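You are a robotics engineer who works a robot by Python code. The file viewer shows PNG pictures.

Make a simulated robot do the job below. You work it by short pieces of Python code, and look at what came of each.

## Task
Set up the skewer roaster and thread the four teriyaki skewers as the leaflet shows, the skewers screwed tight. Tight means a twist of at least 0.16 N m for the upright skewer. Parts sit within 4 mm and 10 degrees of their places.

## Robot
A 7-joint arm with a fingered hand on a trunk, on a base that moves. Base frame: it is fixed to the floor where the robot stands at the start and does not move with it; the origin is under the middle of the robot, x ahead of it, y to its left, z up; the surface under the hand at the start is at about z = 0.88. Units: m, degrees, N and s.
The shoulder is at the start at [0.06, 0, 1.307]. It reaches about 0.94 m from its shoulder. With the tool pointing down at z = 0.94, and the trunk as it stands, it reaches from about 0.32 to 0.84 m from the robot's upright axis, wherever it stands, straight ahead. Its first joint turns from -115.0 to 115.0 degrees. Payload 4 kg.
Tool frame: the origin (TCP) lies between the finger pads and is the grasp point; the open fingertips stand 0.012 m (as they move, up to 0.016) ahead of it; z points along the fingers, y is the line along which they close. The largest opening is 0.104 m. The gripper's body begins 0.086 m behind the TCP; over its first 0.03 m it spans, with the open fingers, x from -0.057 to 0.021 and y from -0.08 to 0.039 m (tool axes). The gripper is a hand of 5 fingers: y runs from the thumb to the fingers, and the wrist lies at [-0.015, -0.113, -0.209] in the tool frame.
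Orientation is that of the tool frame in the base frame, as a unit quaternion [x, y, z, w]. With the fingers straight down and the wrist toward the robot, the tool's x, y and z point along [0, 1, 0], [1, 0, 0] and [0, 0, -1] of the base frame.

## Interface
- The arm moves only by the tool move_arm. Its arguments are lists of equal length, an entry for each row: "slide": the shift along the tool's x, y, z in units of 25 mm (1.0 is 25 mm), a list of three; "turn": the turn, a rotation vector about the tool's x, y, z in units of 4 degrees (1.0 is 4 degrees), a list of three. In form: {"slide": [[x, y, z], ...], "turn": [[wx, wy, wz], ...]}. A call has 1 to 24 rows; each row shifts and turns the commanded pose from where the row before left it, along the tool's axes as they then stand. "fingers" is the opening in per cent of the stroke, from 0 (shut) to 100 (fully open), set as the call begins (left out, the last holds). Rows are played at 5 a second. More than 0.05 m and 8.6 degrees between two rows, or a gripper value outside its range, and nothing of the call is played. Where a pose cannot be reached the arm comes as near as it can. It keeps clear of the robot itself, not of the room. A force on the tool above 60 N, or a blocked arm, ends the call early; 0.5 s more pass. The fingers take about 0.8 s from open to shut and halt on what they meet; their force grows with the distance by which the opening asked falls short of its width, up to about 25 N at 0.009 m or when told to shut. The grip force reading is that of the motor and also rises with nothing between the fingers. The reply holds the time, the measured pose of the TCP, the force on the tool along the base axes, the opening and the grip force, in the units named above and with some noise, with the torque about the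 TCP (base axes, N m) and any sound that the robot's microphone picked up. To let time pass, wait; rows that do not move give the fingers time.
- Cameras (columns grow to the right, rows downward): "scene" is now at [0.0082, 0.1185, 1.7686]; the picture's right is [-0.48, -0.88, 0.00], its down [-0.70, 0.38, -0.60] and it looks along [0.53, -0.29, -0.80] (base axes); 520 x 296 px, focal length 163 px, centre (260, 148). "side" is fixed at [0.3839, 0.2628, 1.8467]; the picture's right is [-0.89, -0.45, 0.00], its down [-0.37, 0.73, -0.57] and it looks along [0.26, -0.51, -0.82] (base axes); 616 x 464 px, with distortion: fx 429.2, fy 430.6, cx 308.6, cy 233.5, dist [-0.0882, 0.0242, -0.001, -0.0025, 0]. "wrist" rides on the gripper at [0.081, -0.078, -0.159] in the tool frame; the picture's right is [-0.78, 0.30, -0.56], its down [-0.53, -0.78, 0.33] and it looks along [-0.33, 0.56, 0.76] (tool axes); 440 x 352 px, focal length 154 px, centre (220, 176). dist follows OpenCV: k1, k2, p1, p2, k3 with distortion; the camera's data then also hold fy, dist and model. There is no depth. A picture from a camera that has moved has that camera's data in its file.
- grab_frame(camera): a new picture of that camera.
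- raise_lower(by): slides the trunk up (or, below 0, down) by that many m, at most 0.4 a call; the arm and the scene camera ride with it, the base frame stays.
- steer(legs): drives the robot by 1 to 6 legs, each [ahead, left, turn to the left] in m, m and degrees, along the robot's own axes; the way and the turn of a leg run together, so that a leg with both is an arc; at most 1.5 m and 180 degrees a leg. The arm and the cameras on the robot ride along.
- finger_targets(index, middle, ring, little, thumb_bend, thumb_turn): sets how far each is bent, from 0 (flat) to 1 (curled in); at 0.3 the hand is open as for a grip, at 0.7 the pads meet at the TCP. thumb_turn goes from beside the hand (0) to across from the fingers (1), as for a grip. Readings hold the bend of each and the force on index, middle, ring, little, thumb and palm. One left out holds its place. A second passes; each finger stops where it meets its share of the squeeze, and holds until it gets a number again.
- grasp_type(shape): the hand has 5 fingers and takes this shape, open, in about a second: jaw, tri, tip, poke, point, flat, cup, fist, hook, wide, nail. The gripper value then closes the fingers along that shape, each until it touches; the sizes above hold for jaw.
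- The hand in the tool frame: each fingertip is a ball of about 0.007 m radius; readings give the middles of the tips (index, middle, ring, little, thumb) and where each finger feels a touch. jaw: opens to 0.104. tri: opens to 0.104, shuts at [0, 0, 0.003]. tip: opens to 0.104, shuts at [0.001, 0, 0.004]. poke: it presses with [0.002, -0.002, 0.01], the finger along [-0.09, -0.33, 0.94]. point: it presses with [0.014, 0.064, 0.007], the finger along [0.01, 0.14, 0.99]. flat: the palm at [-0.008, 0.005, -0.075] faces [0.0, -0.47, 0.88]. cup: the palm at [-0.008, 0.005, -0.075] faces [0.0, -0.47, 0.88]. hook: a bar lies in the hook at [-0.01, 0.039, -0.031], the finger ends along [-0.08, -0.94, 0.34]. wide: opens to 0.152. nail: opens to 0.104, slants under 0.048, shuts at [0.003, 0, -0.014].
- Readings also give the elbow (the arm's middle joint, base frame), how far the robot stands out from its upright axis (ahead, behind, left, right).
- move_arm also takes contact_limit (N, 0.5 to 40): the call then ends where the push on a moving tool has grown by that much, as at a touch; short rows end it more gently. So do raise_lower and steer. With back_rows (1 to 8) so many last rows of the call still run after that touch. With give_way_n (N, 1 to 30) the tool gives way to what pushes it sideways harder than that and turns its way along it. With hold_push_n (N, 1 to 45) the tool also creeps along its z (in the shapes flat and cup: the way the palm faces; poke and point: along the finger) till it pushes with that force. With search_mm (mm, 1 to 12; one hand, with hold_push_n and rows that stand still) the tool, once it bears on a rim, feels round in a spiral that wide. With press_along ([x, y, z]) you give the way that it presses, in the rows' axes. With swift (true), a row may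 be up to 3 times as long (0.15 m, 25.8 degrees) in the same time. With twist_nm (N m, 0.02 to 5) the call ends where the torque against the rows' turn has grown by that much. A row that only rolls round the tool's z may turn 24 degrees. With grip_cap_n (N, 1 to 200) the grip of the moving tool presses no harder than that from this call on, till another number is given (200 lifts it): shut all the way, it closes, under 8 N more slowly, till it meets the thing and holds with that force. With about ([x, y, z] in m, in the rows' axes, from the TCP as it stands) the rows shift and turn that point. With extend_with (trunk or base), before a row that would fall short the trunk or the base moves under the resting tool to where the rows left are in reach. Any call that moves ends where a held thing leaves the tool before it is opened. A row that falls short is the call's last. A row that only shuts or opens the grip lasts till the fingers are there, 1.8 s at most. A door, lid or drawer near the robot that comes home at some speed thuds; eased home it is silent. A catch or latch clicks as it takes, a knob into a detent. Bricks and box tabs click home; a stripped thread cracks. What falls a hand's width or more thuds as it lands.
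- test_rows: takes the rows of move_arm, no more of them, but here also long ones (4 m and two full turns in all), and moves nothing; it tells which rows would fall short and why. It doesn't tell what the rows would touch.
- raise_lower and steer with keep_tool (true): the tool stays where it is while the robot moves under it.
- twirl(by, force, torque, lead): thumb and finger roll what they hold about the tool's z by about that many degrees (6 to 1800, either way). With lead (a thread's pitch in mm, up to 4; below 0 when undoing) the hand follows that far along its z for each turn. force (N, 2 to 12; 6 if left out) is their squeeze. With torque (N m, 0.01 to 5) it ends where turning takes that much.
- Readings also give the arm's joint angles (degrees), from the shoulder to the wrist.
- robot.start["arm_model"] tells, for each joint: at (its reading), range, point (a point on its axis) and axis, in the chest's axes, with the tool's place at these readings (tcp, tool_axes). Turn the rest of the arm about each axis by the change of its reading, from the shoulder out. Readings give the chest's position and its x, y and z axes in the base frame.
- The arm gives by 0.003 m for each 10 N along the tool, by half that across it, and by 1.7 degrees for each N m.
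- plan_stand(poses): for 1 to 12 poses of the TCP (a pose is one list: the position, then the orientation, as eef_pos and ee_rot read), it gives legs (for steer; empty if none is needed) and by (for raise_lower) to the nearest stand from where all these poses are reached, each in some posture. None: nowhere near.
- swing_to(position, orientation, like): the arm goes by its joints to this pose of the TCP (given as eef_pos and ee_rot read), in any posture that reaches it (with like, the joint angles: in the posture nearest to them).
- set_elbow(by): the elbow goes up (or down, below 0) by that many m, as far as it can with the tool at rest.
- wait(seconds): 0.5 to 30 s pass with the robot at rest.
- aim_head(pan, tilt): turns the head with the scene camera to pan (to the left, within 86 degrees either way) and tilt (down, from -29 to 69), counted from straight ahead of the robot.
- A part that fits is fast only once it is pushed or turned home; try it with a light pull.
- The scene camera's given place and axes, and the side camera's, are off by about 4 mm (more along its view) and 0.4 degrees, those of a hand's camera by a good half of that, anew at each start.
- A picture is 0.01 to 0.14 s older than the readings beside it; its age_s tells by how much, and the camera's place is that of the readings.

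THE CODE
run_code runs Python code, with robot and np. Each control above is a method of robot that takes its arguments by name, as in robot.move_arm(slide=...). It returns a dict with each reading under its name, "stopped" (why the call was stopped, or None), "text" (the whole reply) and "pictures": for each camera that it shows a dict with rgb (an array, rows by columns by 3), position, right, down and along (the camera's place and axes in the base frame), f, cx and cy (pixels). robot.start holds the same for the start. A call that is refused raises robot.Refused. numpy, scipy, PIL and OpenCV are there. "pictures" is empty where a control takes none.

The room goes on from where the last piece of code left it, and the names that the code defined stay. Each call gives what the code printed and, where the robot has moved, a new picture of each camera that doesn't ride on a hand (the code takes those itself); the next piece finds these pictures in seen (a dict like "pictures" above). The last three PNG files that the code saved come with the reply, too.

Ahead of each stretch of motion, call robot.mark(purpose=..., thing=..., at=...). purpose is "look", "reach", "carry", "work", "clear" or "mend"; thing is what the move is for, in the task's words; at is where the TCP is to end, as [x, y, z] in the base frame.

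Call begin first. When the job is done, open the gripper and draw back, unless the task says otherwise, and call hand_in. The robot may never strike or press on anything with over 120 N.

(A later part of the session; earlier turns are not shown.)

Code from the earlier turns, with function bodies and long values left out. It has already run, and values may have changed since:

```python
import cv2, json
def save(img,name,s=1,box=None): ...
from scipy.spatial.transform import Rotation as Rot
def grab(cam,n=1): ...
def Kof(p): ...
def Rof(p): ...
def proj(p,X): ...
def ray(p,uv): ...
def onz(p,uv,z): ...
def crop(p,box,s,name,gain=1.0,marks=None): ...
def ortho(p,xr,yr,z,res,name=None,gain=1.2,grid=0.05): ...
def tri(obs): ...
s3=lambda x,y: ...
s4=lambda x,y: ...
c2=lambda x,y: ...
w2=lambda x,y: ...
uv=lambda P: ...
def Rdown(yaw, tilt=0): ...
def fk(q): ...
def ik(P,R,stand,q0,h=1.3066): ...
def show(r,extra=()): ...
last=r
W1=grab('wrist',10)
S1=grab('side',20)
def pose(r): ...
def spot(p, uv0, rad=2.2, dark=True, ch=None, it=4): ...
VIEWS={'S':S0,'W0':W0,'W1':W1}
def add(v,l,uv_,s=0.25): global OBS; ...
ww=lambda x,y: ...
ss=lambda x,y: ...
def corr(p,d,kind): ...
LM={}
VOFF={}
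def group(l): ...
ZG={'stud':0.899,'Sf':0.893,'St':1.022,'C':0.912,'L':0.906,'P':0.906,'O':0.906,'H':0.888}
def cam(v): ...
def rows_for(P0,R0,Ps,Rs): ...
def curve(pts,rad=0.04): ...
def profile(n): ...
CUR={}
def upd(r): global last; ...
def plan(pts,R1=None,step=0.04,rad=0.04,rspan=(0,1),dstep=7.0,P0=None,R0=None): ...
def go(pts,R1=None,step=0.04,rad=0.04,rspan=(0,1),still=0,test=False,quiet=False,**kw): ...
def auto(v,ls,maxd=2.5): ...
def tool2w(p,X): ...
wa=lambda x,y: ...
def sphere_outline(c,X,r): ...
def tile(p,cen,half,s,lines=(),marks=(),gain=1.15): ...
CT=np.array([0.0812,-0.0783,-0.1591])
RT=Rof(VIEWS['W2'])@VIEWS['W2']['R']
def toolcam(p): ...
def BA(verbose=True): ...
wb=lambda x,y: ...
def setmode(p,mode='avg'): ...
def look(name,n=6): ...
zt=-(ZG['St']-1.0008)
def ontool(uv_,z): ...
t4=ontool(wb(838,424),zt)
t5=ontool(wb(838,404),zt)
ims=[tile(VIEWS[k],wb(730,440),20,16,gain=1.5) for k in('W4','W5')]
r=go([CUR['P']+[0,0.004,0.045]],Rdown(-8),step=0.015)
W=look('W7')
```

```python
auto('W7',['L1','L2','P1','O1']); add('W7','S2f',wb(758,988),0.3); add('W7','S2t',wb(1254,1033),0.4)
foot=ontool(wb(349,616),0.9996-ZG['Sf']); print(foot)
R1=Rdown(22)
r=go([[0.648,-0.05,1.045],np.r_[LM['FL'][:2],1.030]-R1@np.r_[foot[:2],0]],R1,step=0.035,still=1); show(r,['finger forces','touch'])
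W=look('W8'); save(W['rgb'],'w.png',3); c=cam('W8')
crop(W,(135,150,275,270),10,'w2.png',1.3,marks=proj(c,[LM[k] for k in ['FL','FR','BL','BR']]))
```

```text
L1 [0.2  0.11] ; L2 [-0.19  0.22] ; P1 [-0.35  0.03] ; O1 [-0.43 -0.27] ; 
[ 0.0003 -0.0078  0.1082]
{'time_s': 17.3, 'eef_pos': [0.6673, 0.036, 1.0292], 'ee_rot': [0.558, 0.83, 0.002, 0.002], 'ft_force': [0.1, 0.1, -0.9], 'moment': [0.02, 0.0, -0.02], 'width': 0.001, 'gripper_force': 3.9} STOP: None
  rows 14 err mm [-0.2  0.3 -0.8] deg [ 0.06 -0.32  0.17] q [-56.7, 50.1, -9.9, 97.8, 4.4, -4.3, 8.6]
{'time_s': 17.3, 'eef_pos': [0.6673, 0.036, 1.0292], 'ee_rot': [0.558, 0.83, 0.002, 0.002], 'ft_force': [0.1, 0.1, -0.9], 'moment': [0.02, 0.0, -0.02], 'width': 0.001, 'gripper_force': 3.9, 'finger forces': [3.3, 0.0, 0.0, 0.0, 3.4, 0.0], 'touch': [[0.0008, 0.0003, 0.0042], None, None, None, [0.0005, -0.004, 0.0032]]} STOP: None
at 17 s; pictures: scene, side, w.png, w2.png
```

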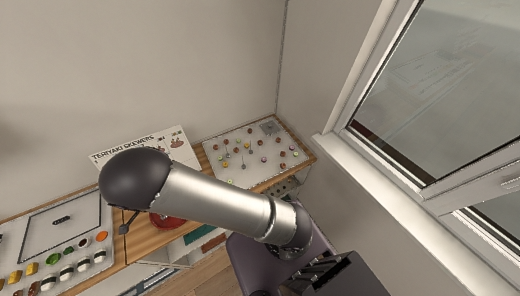

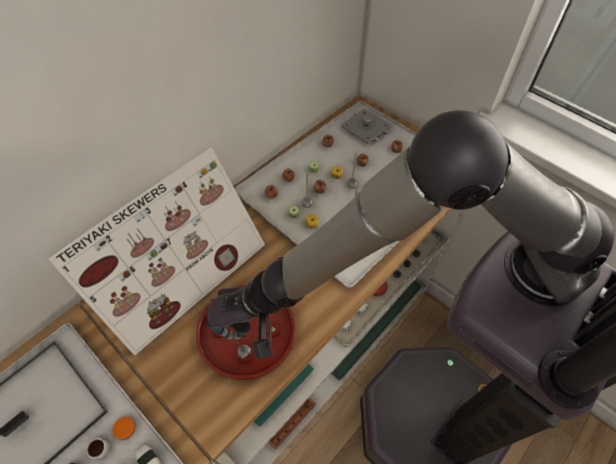

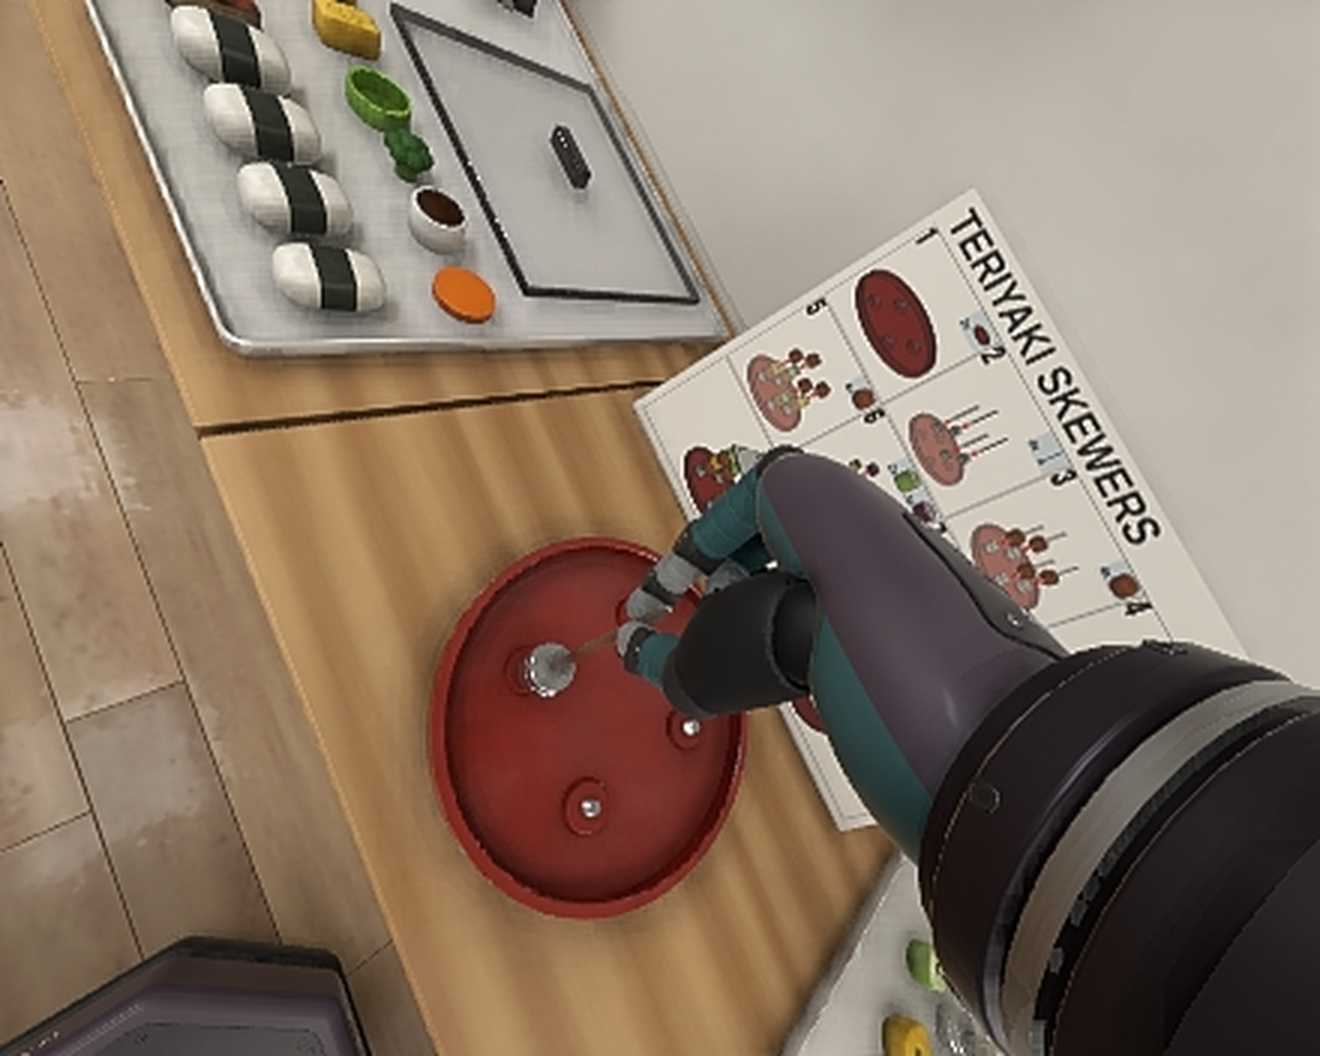

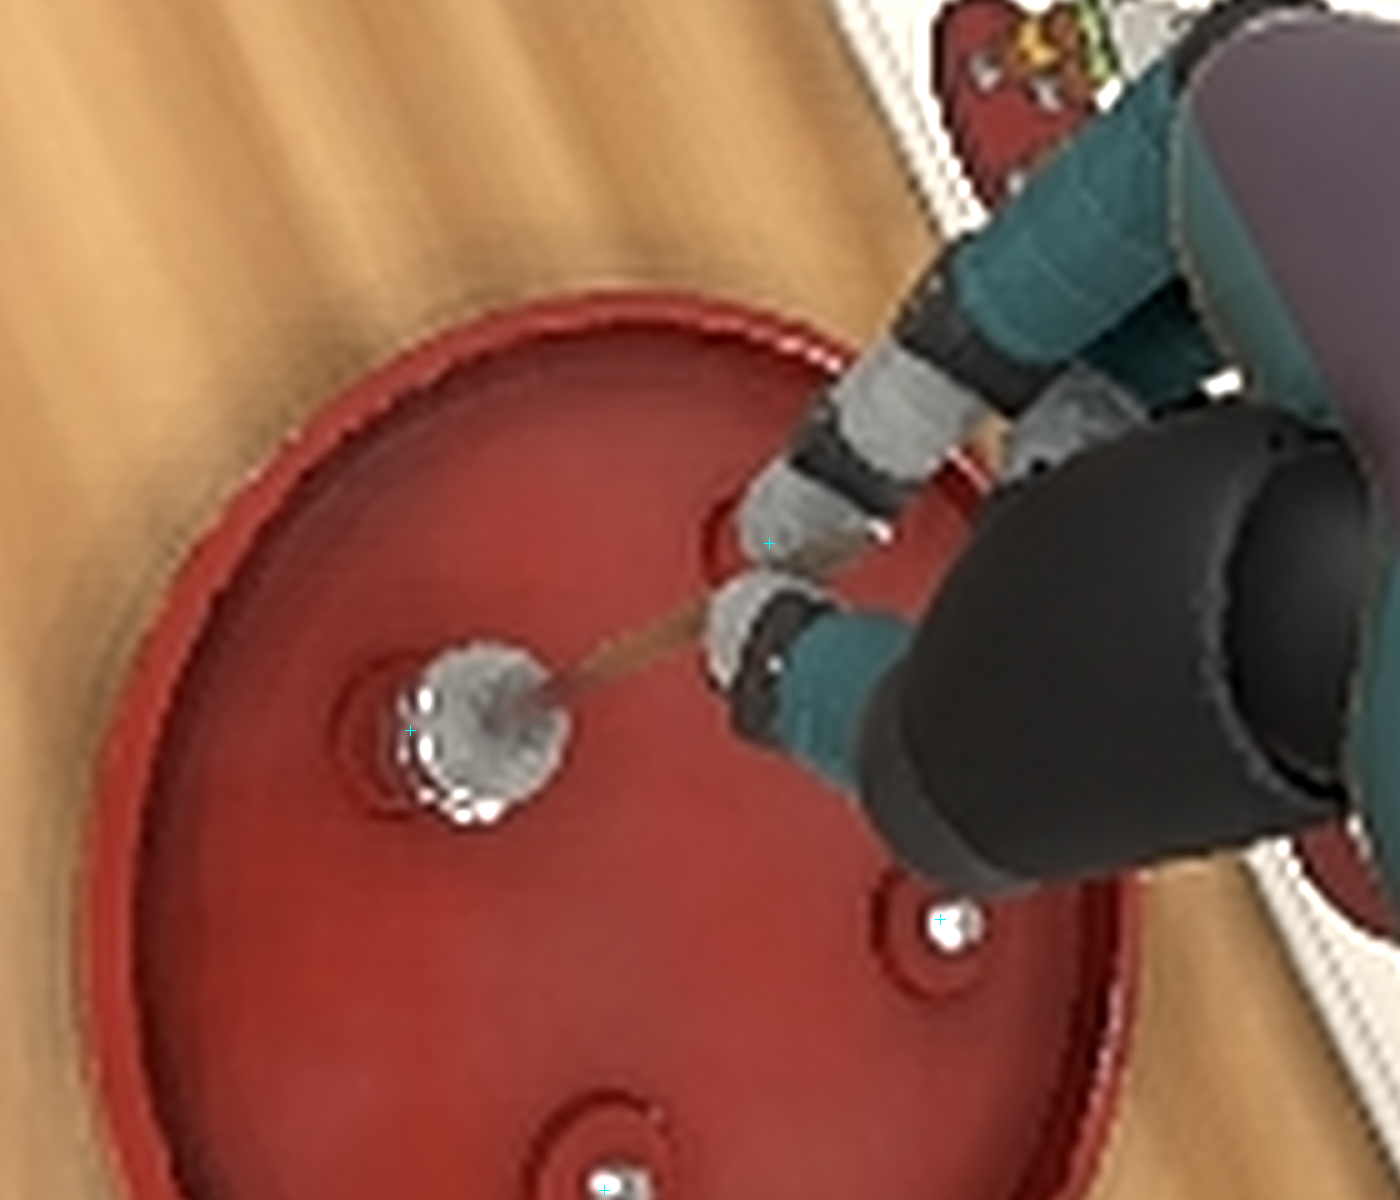

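```python
def patch(p,cen,half,s=6):
    o=np.arange(-half,half+1e-6,1/s); X,Y=np.meshgrid(o+cen[0],o+cen[1])
    return cv2.remap(p['f32'],(X-0.5).astype(np.float32),(Y-0.5).astype(np.float32),cv2.INTER_LINEAR),X,Y
from scipy import ndimage as ndi
def grey_blob(p,cen,half,th=None):
    pt,X,Y=patch(p,cen,half); g=np.minimum(pt[...,1],pt[...,2]); red=(pt[...,0]-g)/(pt[...,0]+10)
    bg=np.median(red[np.hypot(X-cen[0],Y-cen[1])>half*0.85]); m=red<(bg*0.55 if th is None else th)
    lab,n=ndi.label(m); 
    if n==0: return None
    sz=[((lab==i+1)&(np.hypot(X-cen[0],Y-cen[1])<half*0.5)).sum() for i in range(n)]; m=ndi.binary_fill_holes(lab==np.argmax(sz)+1)
    return np.array([X[m].mean(),Y[m].mean()]),m,X,Y
def addstud(v,l,p=None,s=0.25):
    c=cam(v); u0=proj(c,LM[l])[0]; d=(LM[l]-c['position'])@c['along']
    q,m,X,Y=grey_blob(VIEWS[v] if p is None else p,u0,max(5,0.013*c['f']/d)); print(v,l,(q-u0).round(2),'dia mm',round(2*np.sqrt(m.sum()/36/np.pi)*d/c['f']*1000,1)); add(v,l,q,s)
for l in['FL','FR','BL','BR']: addstud('S',l,S1,0.2)
for v,l in[('W0','FL'),('W0','BL'),('W1','BR'),('W2','BR'),('W3','BR'),('W7','BR'),('W8','BR'),('W8','FR')]: addstud(v,l)
add('W8','lf_tl',(974/3,188/3),0.4); add('W8','lf_bl',(634/3,405/3),0.4); add('W8','lf_br',(840/3,831/3),0.4)
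sd=BA()
for l in ['FL','FR','BL','BR','S2t','S2f']: print(l,LM[l],sd[l])
Q=np.array([LM[l] for l in['FL','FR','BR','BL']]); print([np.linalg.norm(Q[i]-Q[i-1]).round(4) for i in range(4)],np.linalg.norm(Q[0]-Q[2]),np.linalg.norm(Q[1]-Q[3]))
print({k:(v*1000).round(1) for k,v in VOFF.items()})
```

```text
S FL [-0.19 -0.25] dia mm 9.7
S FR [-0.28 -0.11] dia mm 9.6
S BL [-0.21 -0.35] dia mm 10.7
S BR [-0.01 -0.19] dia mm 10.6
W0 FL [ 0.22 -0.28] dia mm 11.4
W0 BL [0.09 0.26] dia mm 11.7
W1 BR [0.32 0.15] dia mm 11.3
W2 BR [-0.28 -0.5 ] dia mm 12.5
W3 BR [-0.26 -0.8 ] dia mm 12.8
W7 BR [-0.28 -0.4 ] dia mm 12.7
W8 BR [ 1.79 -2.1 ] dia mm 17.8
W8 FR [1.57 0.34] dia mm 11.0
cost 63.7 n 99
S [ 0.0016 -0.0012  0.0057 -0.0001  0.0002 -0.0056] 
W [ 0.0026 -0.0013  0.0017  0.0048  0.0033 -0.0072]  sd [0.0008 0.0009 0.0019 0.002  0.0022 0.0019]
{'C': 0.9064, 'H': 0.8879, 'L': 0.9018, 'O': 0.903, 'P': 0.9013, 'Sf': 0.8919, 'St': 1.0193, 'stud': 0.8945}
  out W8 BR [-0.2604  1.7927]
FL [0.6619 0.0324 0.8945] [0.0013 0.0012 0.0021]
FR [ 0.6347 -0.0537  0.8946] [0.0011 0.0011 0.0021]
BL [0.7477 0.006  0.8945] [0.0014 0.0013 0.0021]
BR [ 0.7219 -0.0796  0.8945] [0.0012 0.0012 0.0021]
S2t [ 0.5988 -0.444   1.0193] [0.0009 0.0015 0.0022]
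S2f [ 0.5982 -0.4441  0.8919] [0.0009 0.0015 0.0024]
[np.float64(0.0898), np.float64(0.0902), np.float64(0.0909), np.float64(0.0895)] 0.12707293928939797 0.1278209871646385
{'W0': array([ 3.5, -0.8, -0.7]), 'W1': array([-0.9,  0.3,  0.1]), 'W2': array([ 0.5, -0.1, -0.3]), 'W3': array([-0.1, -0.1, -0.1]), 'W5': array([ 0.3, -0.1, -0.1]), 'W7': array([ 0. , -0.1,  0.6]), 'W8': array([-0.2,  0.2, -0.1])}
at 17 s; pictures: none, as the robot has not moved
```

```python
add('W8','BR',(135+956/10,150+924/10),0.3)
sd=BA()
for l in ['FL','FR','BL','BR']: print(l,LM[l],sd[l])
def cyl_pts(C,ax,r,h,n=36):
    ax=ax/np.linalg.norm(ax); a=np.cross(ax,[1,0.1,0]); a/=np.linalg.norm(a); b=np.cross(ax,a); t=np.linspace(0,2*np.pi,n)[:,None]; ring=r*(np.cos(t)*a+np.sin(t)*b)
    return C+ring-ax*h/2, C+ring+ax*h/2
def foot_px(p,u0):
    q,m,X,Y=grey_blob(p,u0,15)
    k=cv2.getStructuringElement(cv2.MORPH_ELLIPSE,(49,49)); m2=cv2.morphologyEx(m.astype(np.uint8),cv2.MORPH_OPEN,k)>0
    lab,n=ndi.label(m2); m2=lab==lab[m2.shape[0]//2,m2.shape[1]//2]
    cs=cv2.findContours(m2.astype(np.uint8),cv2.RETR_EXTERNAL,cv2.CHAIN_APPROX_NONE)[0][0].reshape(-1,2)
    return np.array([X[m2].mean(),Y[m2].mean()]),np.c_[X[0,cs[:,0]],Y[cs[:,1],0]]
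W=VIEWS['W8']; c=cam('W8')
q,cs=foot_px(W,(135+48,150+73)); print(q, 'W7 was',wb(349,616))
ZF=0.9996-ZG['Sf']; ft=ontool(q,ZF); Fw=tool2w(W,ft)[0]; print(ZF,ft,Fw,'off',Fw-LM['FL'])
ax=tool2w(W,[0.0005,-0.0018,0.004])[0]-Fw; print('axis',ax/np.linalg.norm(ax))
b1,b2=cyl_pts(Fw,ax,0.015,0.012)
bs=[proj(c,cyl_pts(LM[l]-[0,0,0.0045],np.array([0,0,1.]),0.0145,0)[0]) for l in('FL','FR','BR')]
save(np.hstack([tile(W,q,20,17,[proj(c,b1),proj(c,b2),bs[0]],[q],1.4),tile(W,proj(c,LM['FR'])[0],20,17,[bs[1]],proj(c,LM['FR']),1.4)]),'t.png')
Sn=grab('side',10); cs_=cam(Sn)
save(tile(Sn,proj(cs_,Fw)[0],20,20,[proj(cs_,b1),proj(cs_,b2)],proj(cs_,LM['FL']),1.5),'t2.png')
```

```text
cost 49.1 n 99
S [ 0.0014 -0.0006  0.0073 -0.0008 -0.0001 -0.004 ] 
W [ 0.0026 -0.0008  0.0024  0.0037  0.0033 -0.0053]  sd [0.0008 0.0009 0.0019 0.0019 0.0022 0.0018]
{'C': 0.9061, 'H': 0.8878, 'L': 0.9016, 'O': 0.9027, 'P': 0.9011, 'Sf': 0.8918, 'St': 1.0189, 'stud': 0.8945}
FL [0.6614 0.0317 0.8945] [0.0013 0.0012 0.0022]
FR [ 0.635  -0.0541  0.8945] [0.0011 0.0011 0.0022]
BL [0.7472 0.0055 0.8945] [0.0014 0.0013 0.0022]
BR [ 0.7211 -0.0805  0.8945] [0.0012 0.0012 0.0021]
[183.2164 223.133 ] W7 was (181.72727272727272, 221.0)
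0.10781990502649497 [-0.0036 -0.0095  0.1078] [0.6604 0.0292 0.9213] off [-0.001  -0.0024  0.0268]
axis [0.0482 0.0629 0.9969]
at 17 s; pictures: t.png, t2.png
```

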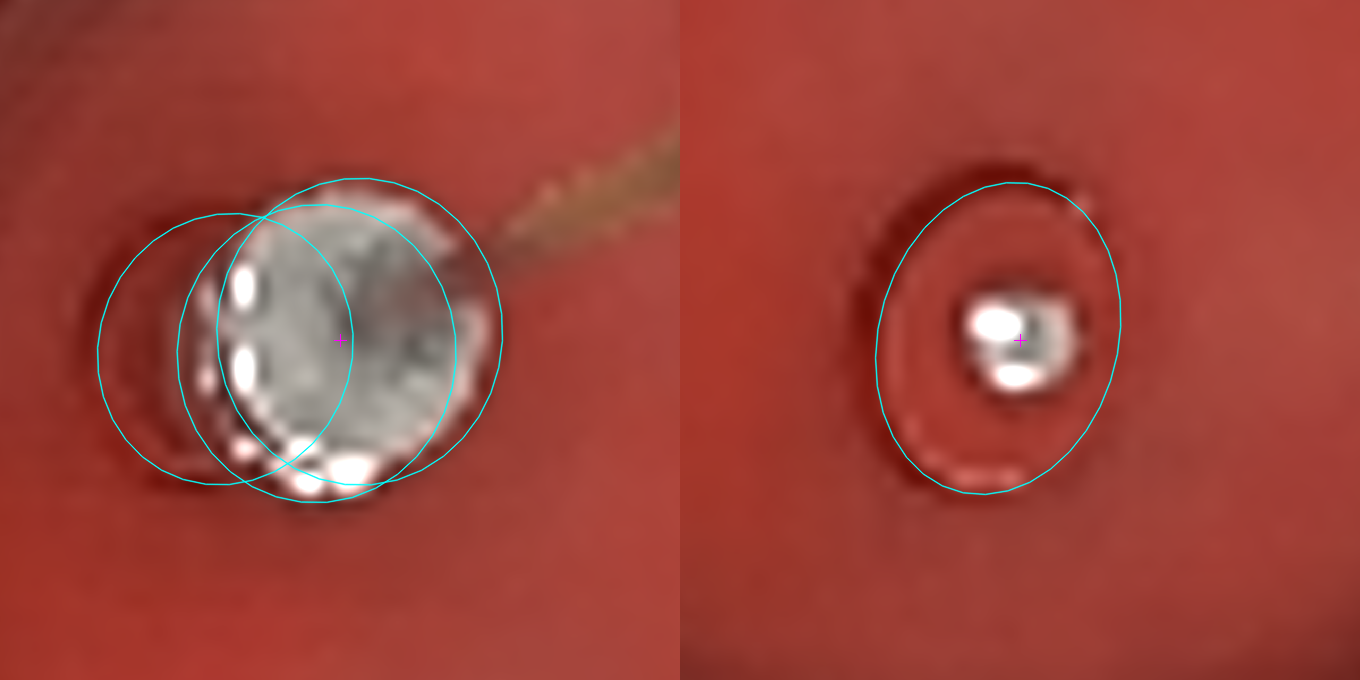

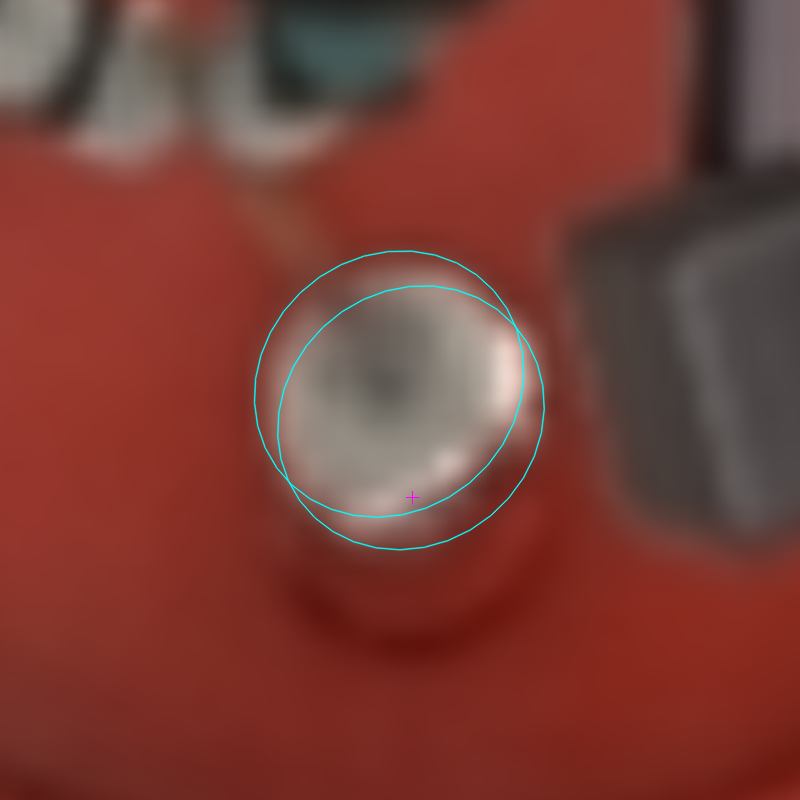

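```python
def upright(foot_t,pinch_t,target,R0=None):
    R0=CUR['R'] if R0 is None else R0
    ax=R0@(pinch_t-foot_t); ax/=np.linalg.norm(ax); rv=np.cross(ax,[0,0,1.]); R1=Rot.from_rotvec(rv).as_matrix()@R0
    return np.array(target)-R1@foot_t,R1
foot_t=ontool(q+[-0.4,0],ZF); pinch_t=np.array([0.0005,-0.0018,0.004]); print(foot_t)
P1_,R1=upright(foot_t,pinch_t,np.r_[LM['FL'][:2],0.9095])
r=go([P1_],R1,step=0.008,still=1); show(r,['finger forces','touch'])
def footview(name,stud,foot_t,side=True):
    W=look(name); c=cam(name); Fw=tool2w(W,foot_t)[0]; ax=W['R']@(pinch_t-foot_t); b1,b2=cyl_pts(Fw,ax,0.014,0.013)
    boss=cyl_pts(LM[stud]-[0,0,0.0045],np.array([0,0,1.]),0.0145,0)[0]
    Sn=grab('side',10); cs_=cam(Sn); u=proj(c,Fw)[0]; us=proj(cs_,Fw)[0]
    a=np.hstack([tile(W,u,16,20,gain=1.5),tile(W,u,16,20,[proj(c,b1),proj(c,b2)],proj(c,LM[stud]),1.5)])
    b=np.hstack([tile(Sn,us,16,20,gain=1.6),tile(Sn,us,16,20,[proj(cs_,b1),proj(cs_,b2)],proj(cs_,LM[stud]),1.6)])
    save(np.vstack([a,b]),'t.png'); print('foot',Fw,'off',Fw-LM[stud],'px',u); return W
W=footview('W9','FL',foot_t)
```

```text
[-0.0029 -0.0098  0.1078]
{'time_s': 18.3, 'eef_pos': [0.6623, 0.031, 1.0184], 'ee_rot': [0.557, 0.829, 0.043, 0.006], 'ft_force': [-0.8, 0.4, 0.6], 'moment': [0.03, -0.01, 0.03], 'width': 0.001, 'gripper_force': 3.7} STOP: None
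  rows 3 err mm [-0.7 -0.6  0.6] deg [0.31 0.04 0.05] q [-53.8, 50.9, -7.0, 101.7, 3.2, -13.7, 9.0]
{'time_s': 18.3, 'eef_pos': [0.6623, 0.031, 1.0184], 'ee_rot': [0.557, 0.829, 0.043, 0.006], 'ft_force': [-0.8, 0.4, 0.6], 'moment': [0.03, -0.01, 0.03], 'width': 0.001, 'gripper_force': 3.7, 'finger forces': [3.6, 0.0, 0.1, 0.1, 3.5, 0.1], 'touch': [[0.0011, 0.001, 0.0037], None, None, None, [0.0001, -0.0044, 0.003]]} STOP: None
foot [0.6606 0.0316 0.9101] off [-0.0008 -0.0001  0.0156] px [182.7004 222.8946]
at 18 s; pictures: scene, side, t.png
```

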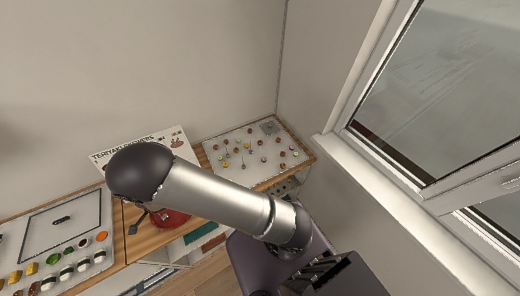

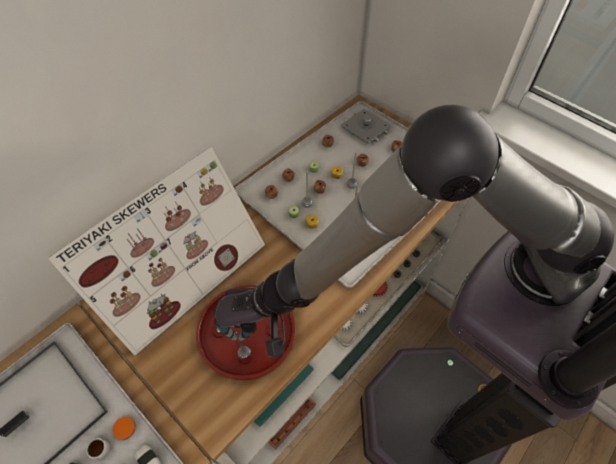

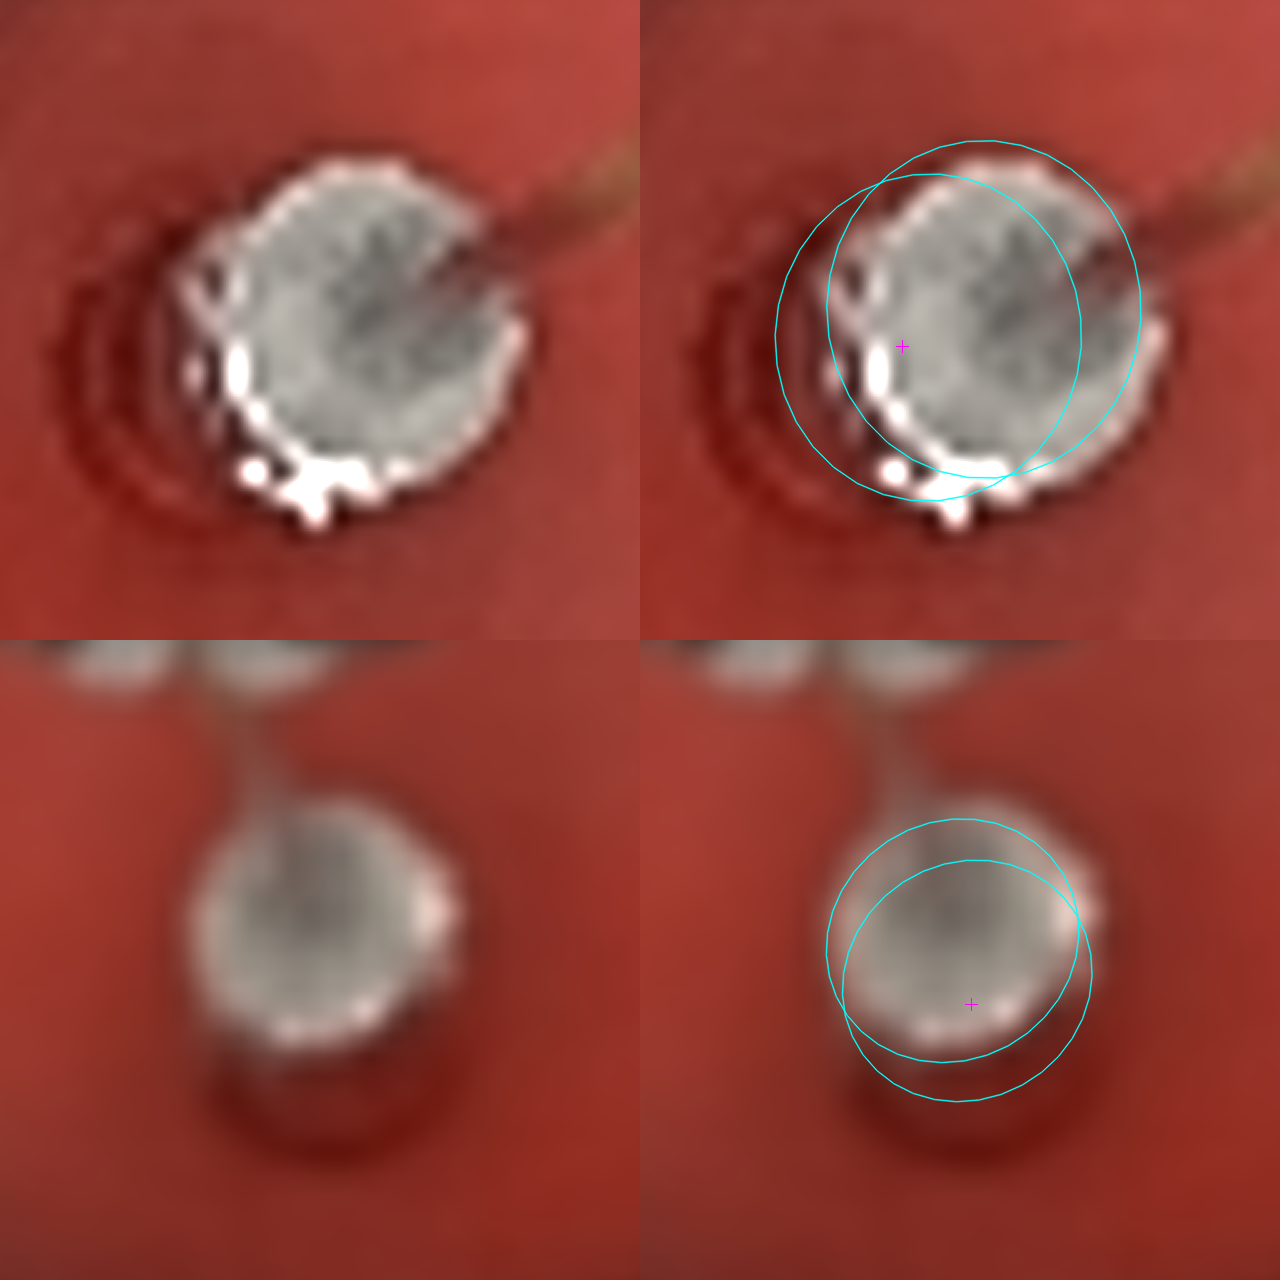

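```python
c=cam('W9'); Sn=grab('side',10); cs_=cam(Sn); Fw=tool2w(W,foot_t)[0]
uw=proj(c,Fw)[0]+(np.array([375,320])-320)/20; us=proj(cs_,Fw)[0]+(np.array([325,923-640])-320)/20
T,e=tri([(c,uw),(cs_,us)]); print(T,e,T-LM['FL'])
zt_=W['P'][2]-ZF+0.0065
print(zt_,onz(c,uw,zt_)[0]-LM['FL'],onz(cs_,us,zt_)[0]-LM['FL'])
for l in('FR','BR'):
    u0=proj(c,LM[l])[0]; print(l,grey_blob(W,u0,6.5)[0]-u0)
print(foot_px(W,uw)[0]-uw, foot_px(Sn,us)[0]-us)
a=[foot_px(grab('wrist',1),uw)[0] for i in range(3)]; print(a)
```

```text
[0.6593 0.03   0.921 ] [0.0004, 0.0004] [-0.0021 -0.0017  0.0265]
0.917080094973505 [-0.0001 -0.0025  0.0226] [-0.0012 -0.0023  0.0226]
FR [-0.0147  0.1828]
BR [-0.1828  0.3588]
[-1.3396  0.8455] [-0.2319  0.1739]
[array([184.1033, 223.7395]), array([184.1398, 223.7437]), array([184.1231, 223.739 ])]
at 18 s; pictures: none, as the robot has not moved
```

```python
def rel(ds,**kw):
    sl=[(CUR['R'].T@np.array(d)/0.025).tolist() for d in ds]
    r=upd(robot.move_arm(slide=sl,turn=[[0,0,0]]*len(sl),**kw)); show(r,['finger forces','touch']); 
    for k in r:
        if k not in robot.start and k not in('touch','pictures'): print('   ',k,r[k])
    return r
r=rel([[0.0012,0.0021,-0.001],[0,0,0]]+[[0,0,-0.0015]]*9,contact_limit=2.0)
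foot_t=ontool(uw,ZF-0.008)+[0,0,0.008]
W=footview('W10','FL',foot_t)
```

```text
{'time_s': 19.7, 'eef_pos': [0.6641, 0.0335, 1.0189], 'ee_rot': [0.557, 0.829, 0.043, 0.006], 'ft_force': [-0.3, 0.4, 1.5], 'moment': [-0.02, -0.01, -0.02], 'width': 0.0, 'gripper_force': 4.0, 'finger forces': [4.1, 0.0, 0.1, 0.0, 4.2, 0.0], 'touch': [[0.0007, 0.0011, 0.004], None, None, None, [0.0002, -0.0044, 0.0042]]} STOP: stopped in row 5: the force on the tool changed by as much as was asked; the commanded pose now lies on the row's line, as far along as the tool got
    joints allow a turn about the tool's z of [180.0, -200.0]
    stopped in row 5 the force on the tool changed by as much as was asked; the commanded pose now lies on the row's line, as far along as the tool got
foot [0.6633 0.0327 0.9106] off [0.0019 0.0011 0.0161] px [183.6723 223.0859]
at 20 s; pictures: scene, side, t.png
```

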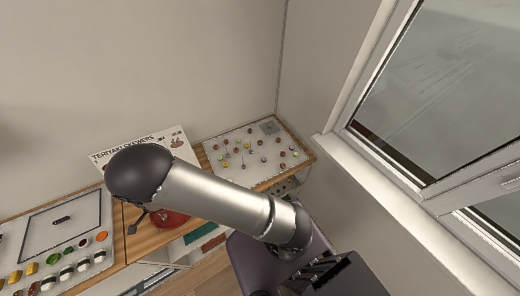

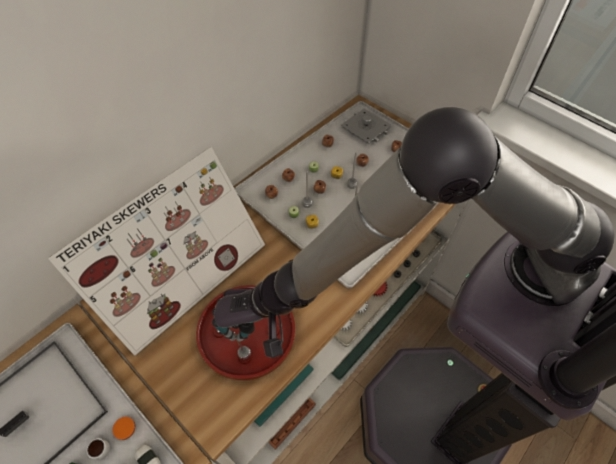

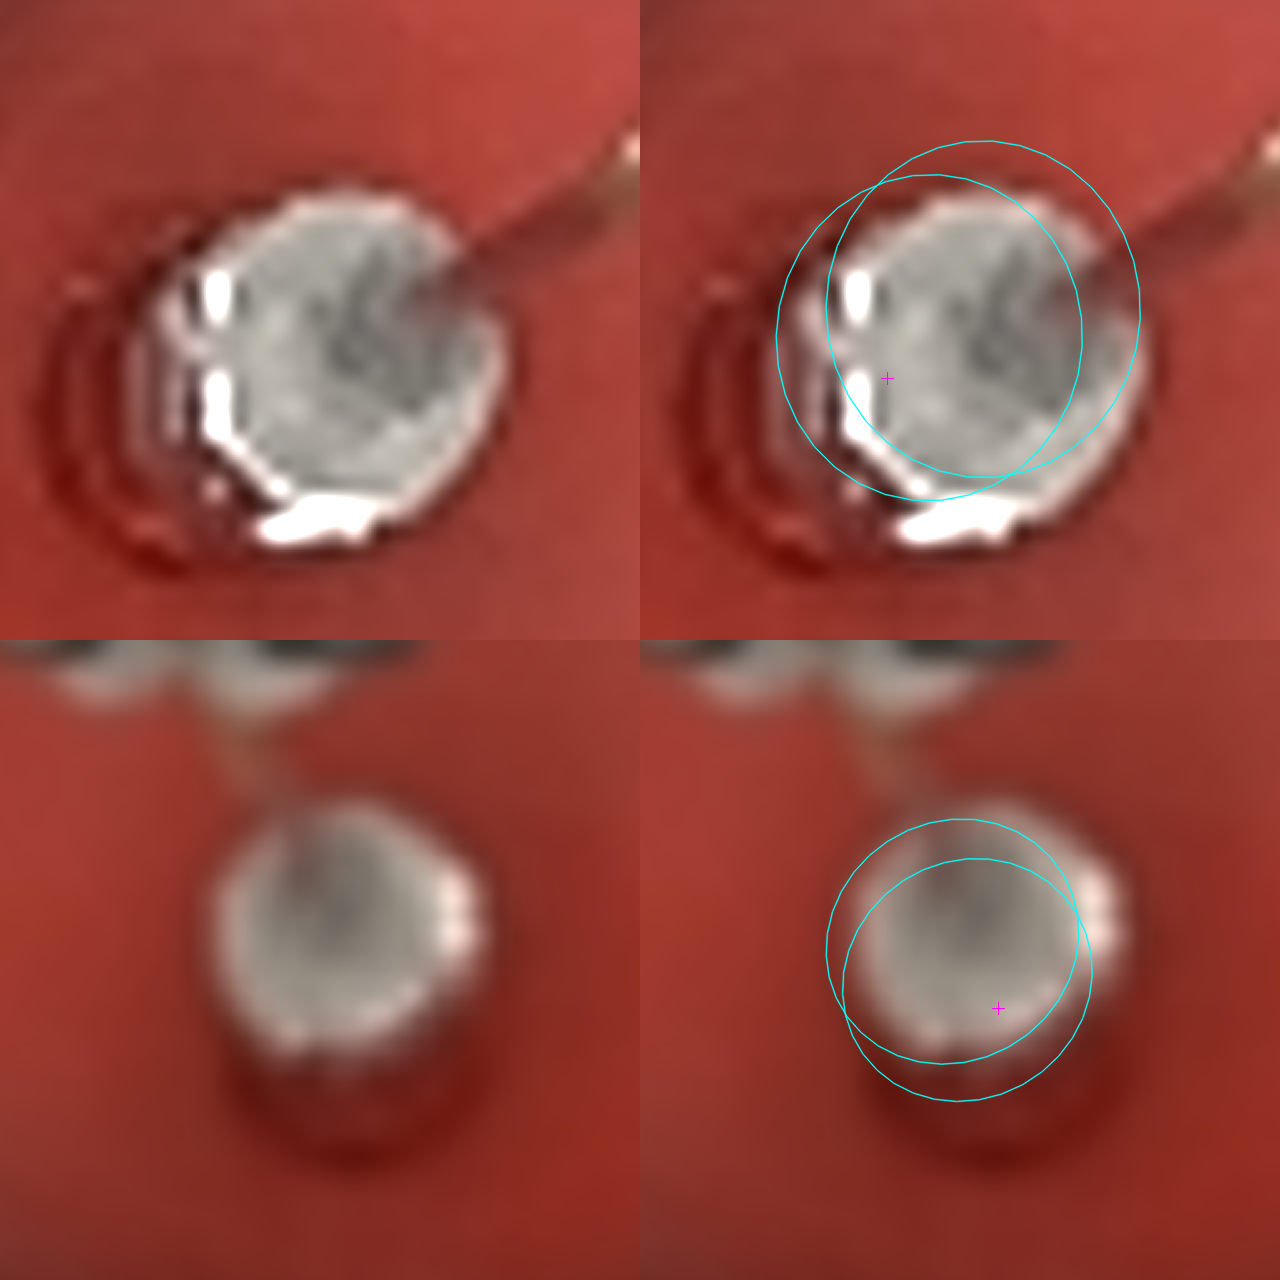

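```python
r=rel([[0,0,0.003],[0,0,0],[0,0,0]])
def topface(p,u0,rad):
    # fit the bright top face of the foot as an ellipse-like blob
    pt,X,Y=patch(p,u0,rad*1.7); g=np.minimum(pt[...,1],pt[...,2]); red=(pt[...,0]-g)/(pt[...,0]+10)
    m=(red<0.3)&(g>55); m=cv2.morphologyEx(m.astype(np.uint8),cv2.MORPH_CLOSE,cv2.getStructuringElement(cv2.MORPH_ELLIPSE,(15,15)))
    m=ndi.binary_fill_holes(m); k=int(rad*6*1.3)|1
    m=cv2.morphologyEx(m.astype(np.uint8),cv2.MORPH_OPEN,cv2.getStructuringElement(cv2.MORPH_ELLIPSE,(k,k)))>0
    return np.array([X[m].mean(),Y[m].mean()])
def footcheck(name,stud):
    W=look(name); c=cam(name); Sn=grab('side',10); cs_=cam(Sn); VIEWS[name+'s']=Sn
    A=[LM[stud]+[0,0,h] for h in(-0.008,0.045)]
    T0=LM[stud]+[0,0,W['P'][2]-1.0185+0.0235]
    rings=cyl_pts(T0,np.array([0,0,1.]),0.0138,0)[0]; boss=cyl_pts(LM[stud]-[0,0,0.009],np.array([0,0,1.]),0.0145,0)[0]
    uw,us=proj(c,T0)[0],proj(cs_,T0)[0]
    a=np.hstack([tile(W,uw,16,20,gain=1.5),tile(W,uw,16,20,[proj(c,rings),proj(c,A)],[uw],1.5)])
    b=np.hstack([tile(Sn,us,16,20,gain=1.6),tile(Sn,us,16,20,[proj(cs_,rings),proj(cs_,A)],[us],1.6)])
    save(np.vstack([a,b]),'t.png')
    def off(pw,ps=None):
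        o1=onz(c,uw+(np.array(pw)-320)/20,T0[2])[0]-T0; print('wrist off mm',(o1*1000).round(1))
        if ps is not None:
            o2=onz(cs_,us+(np.array(ps)-[320,960])/20,T0[2])[0]-T0; print('side off mm',(o2*1000).round(1))
        return o1
    return off
off=footcheck('W11','FL')
```

```text
{'time_s': 20.4, 'eef_pos': [0.6632, 0.0331, 1.0204], 'ee_rot': [0.557, 0.829, 0.043, 0.006], 'ft_force': [-0.6, 0.3, -1.1], 'moment': [0.04, 0.0, -0.01], 'width': 0.0, 'gripper_force': 4.4, 'finger forces': [4.0, 0.0, 0.0, 0.0, 3.8, 0.0], 'touch': [[0.0012, 0.0009, 0.0038], None, None, None, [0.001, -0.0043, 0.0043]]} STOP: None
    mean force [-0.14, 0.43, -0.98]
    joints allow a turn about the tool's z of [180.0, -200.0]
at 20 s; pictures: scene, side, t.png
```

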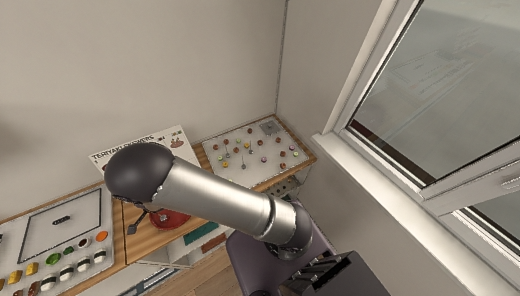

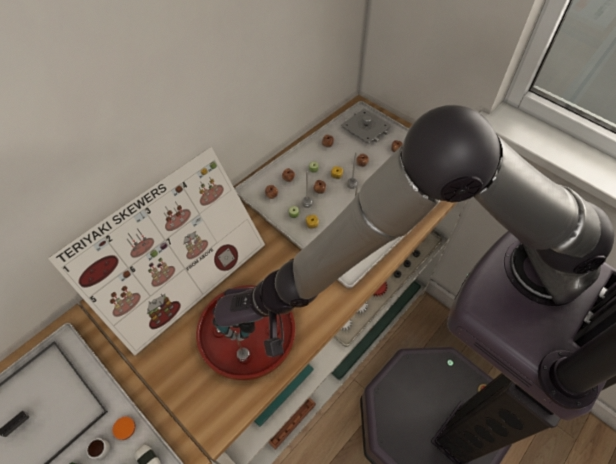

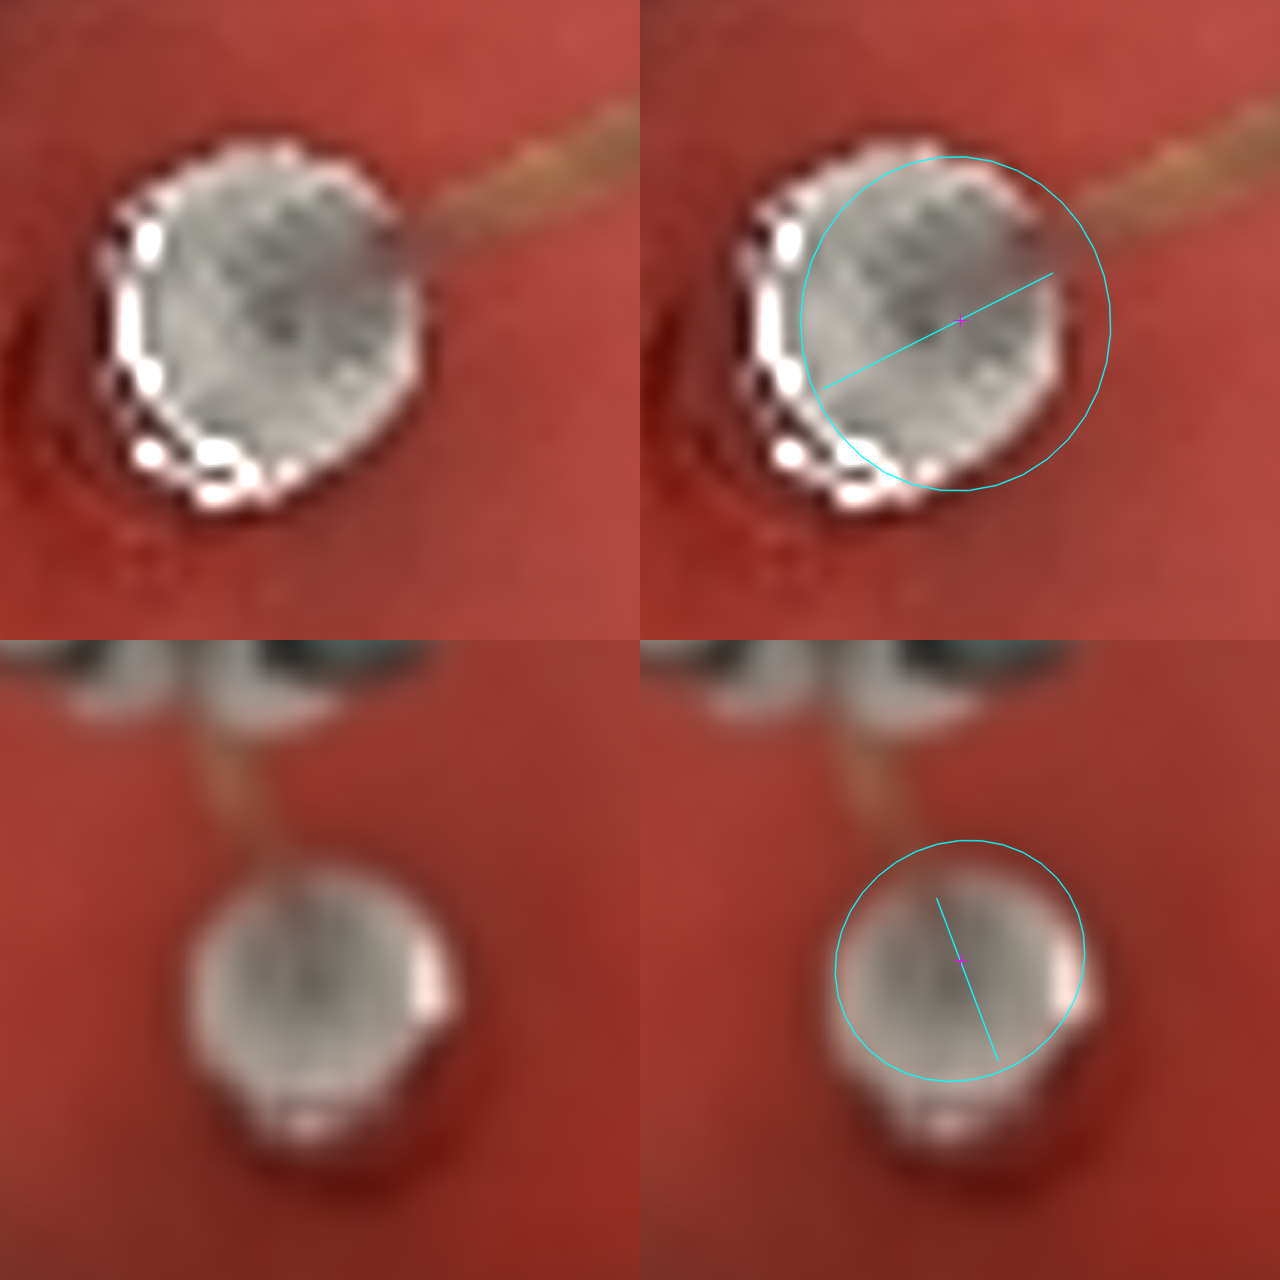

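```python
o=off((270,312),(322,985))
off=footcheck('W11','FL')
```

```text
wrist off mm [-2.8  3.5  0. ]
side off mm [-1.7  2.3  0. ]
at 20 s; pictures: t.png
```

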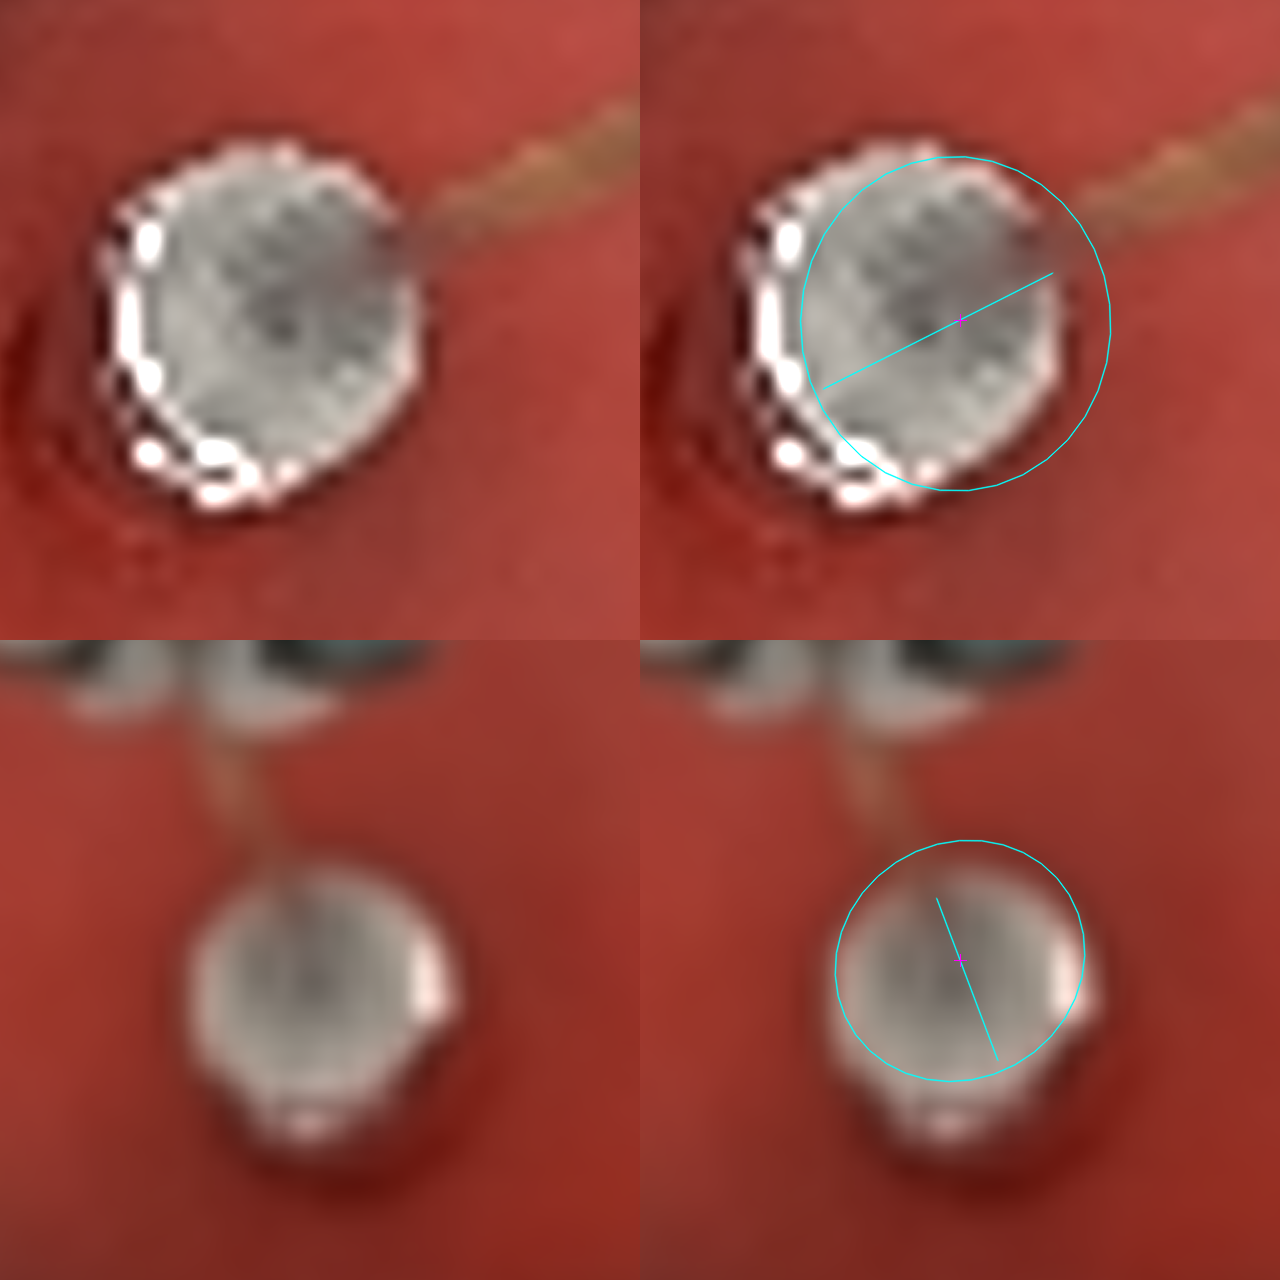

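```python
def footnow(stud,n=1):
    W=look('tmp',n); c=cam(W); T0=LM[stud]+[0,0,W['P'][2]-1.0185+0.0235]; u=proj(c,T0)[0]
    q=topface(W,u,8); return q,((onz(c,q,T0[2])[0]-T0)*1000).round(1)
print(footnow('FL'))
for i in range(3):
    r=upd(robot.wait(seconds=0.5)); print(r['time_s'],r['eef_pos'],r.get('mean force'),footnow('FL'))
off=footcheck('W11','FL')
```

```text
(array([181.8605, 223.107 ]), array([-4.5,  3.6,  0. ]))
20.9 [0.6633, 0.0332, 1.0207] [0.02, -0.04, -0.83] (array([182.0117, 223.3459]), array([-4.4,  3.3,  0. ]))
21.4 [0.6634, 0.0332, 1.0207] [-0.18, -0.07, -0.88] (array([182.1175, 223.3321]), array([-4.1,  3.1,  0. ]))
21.9 [0.6634, 0.0332, 1.0207] [0.12, -0.15, -1.28] (array([182.1894, 222.9846]), array([-3.7,  3.5,  0. ]))
at 22 s; pictures: scene, side, t.png
```

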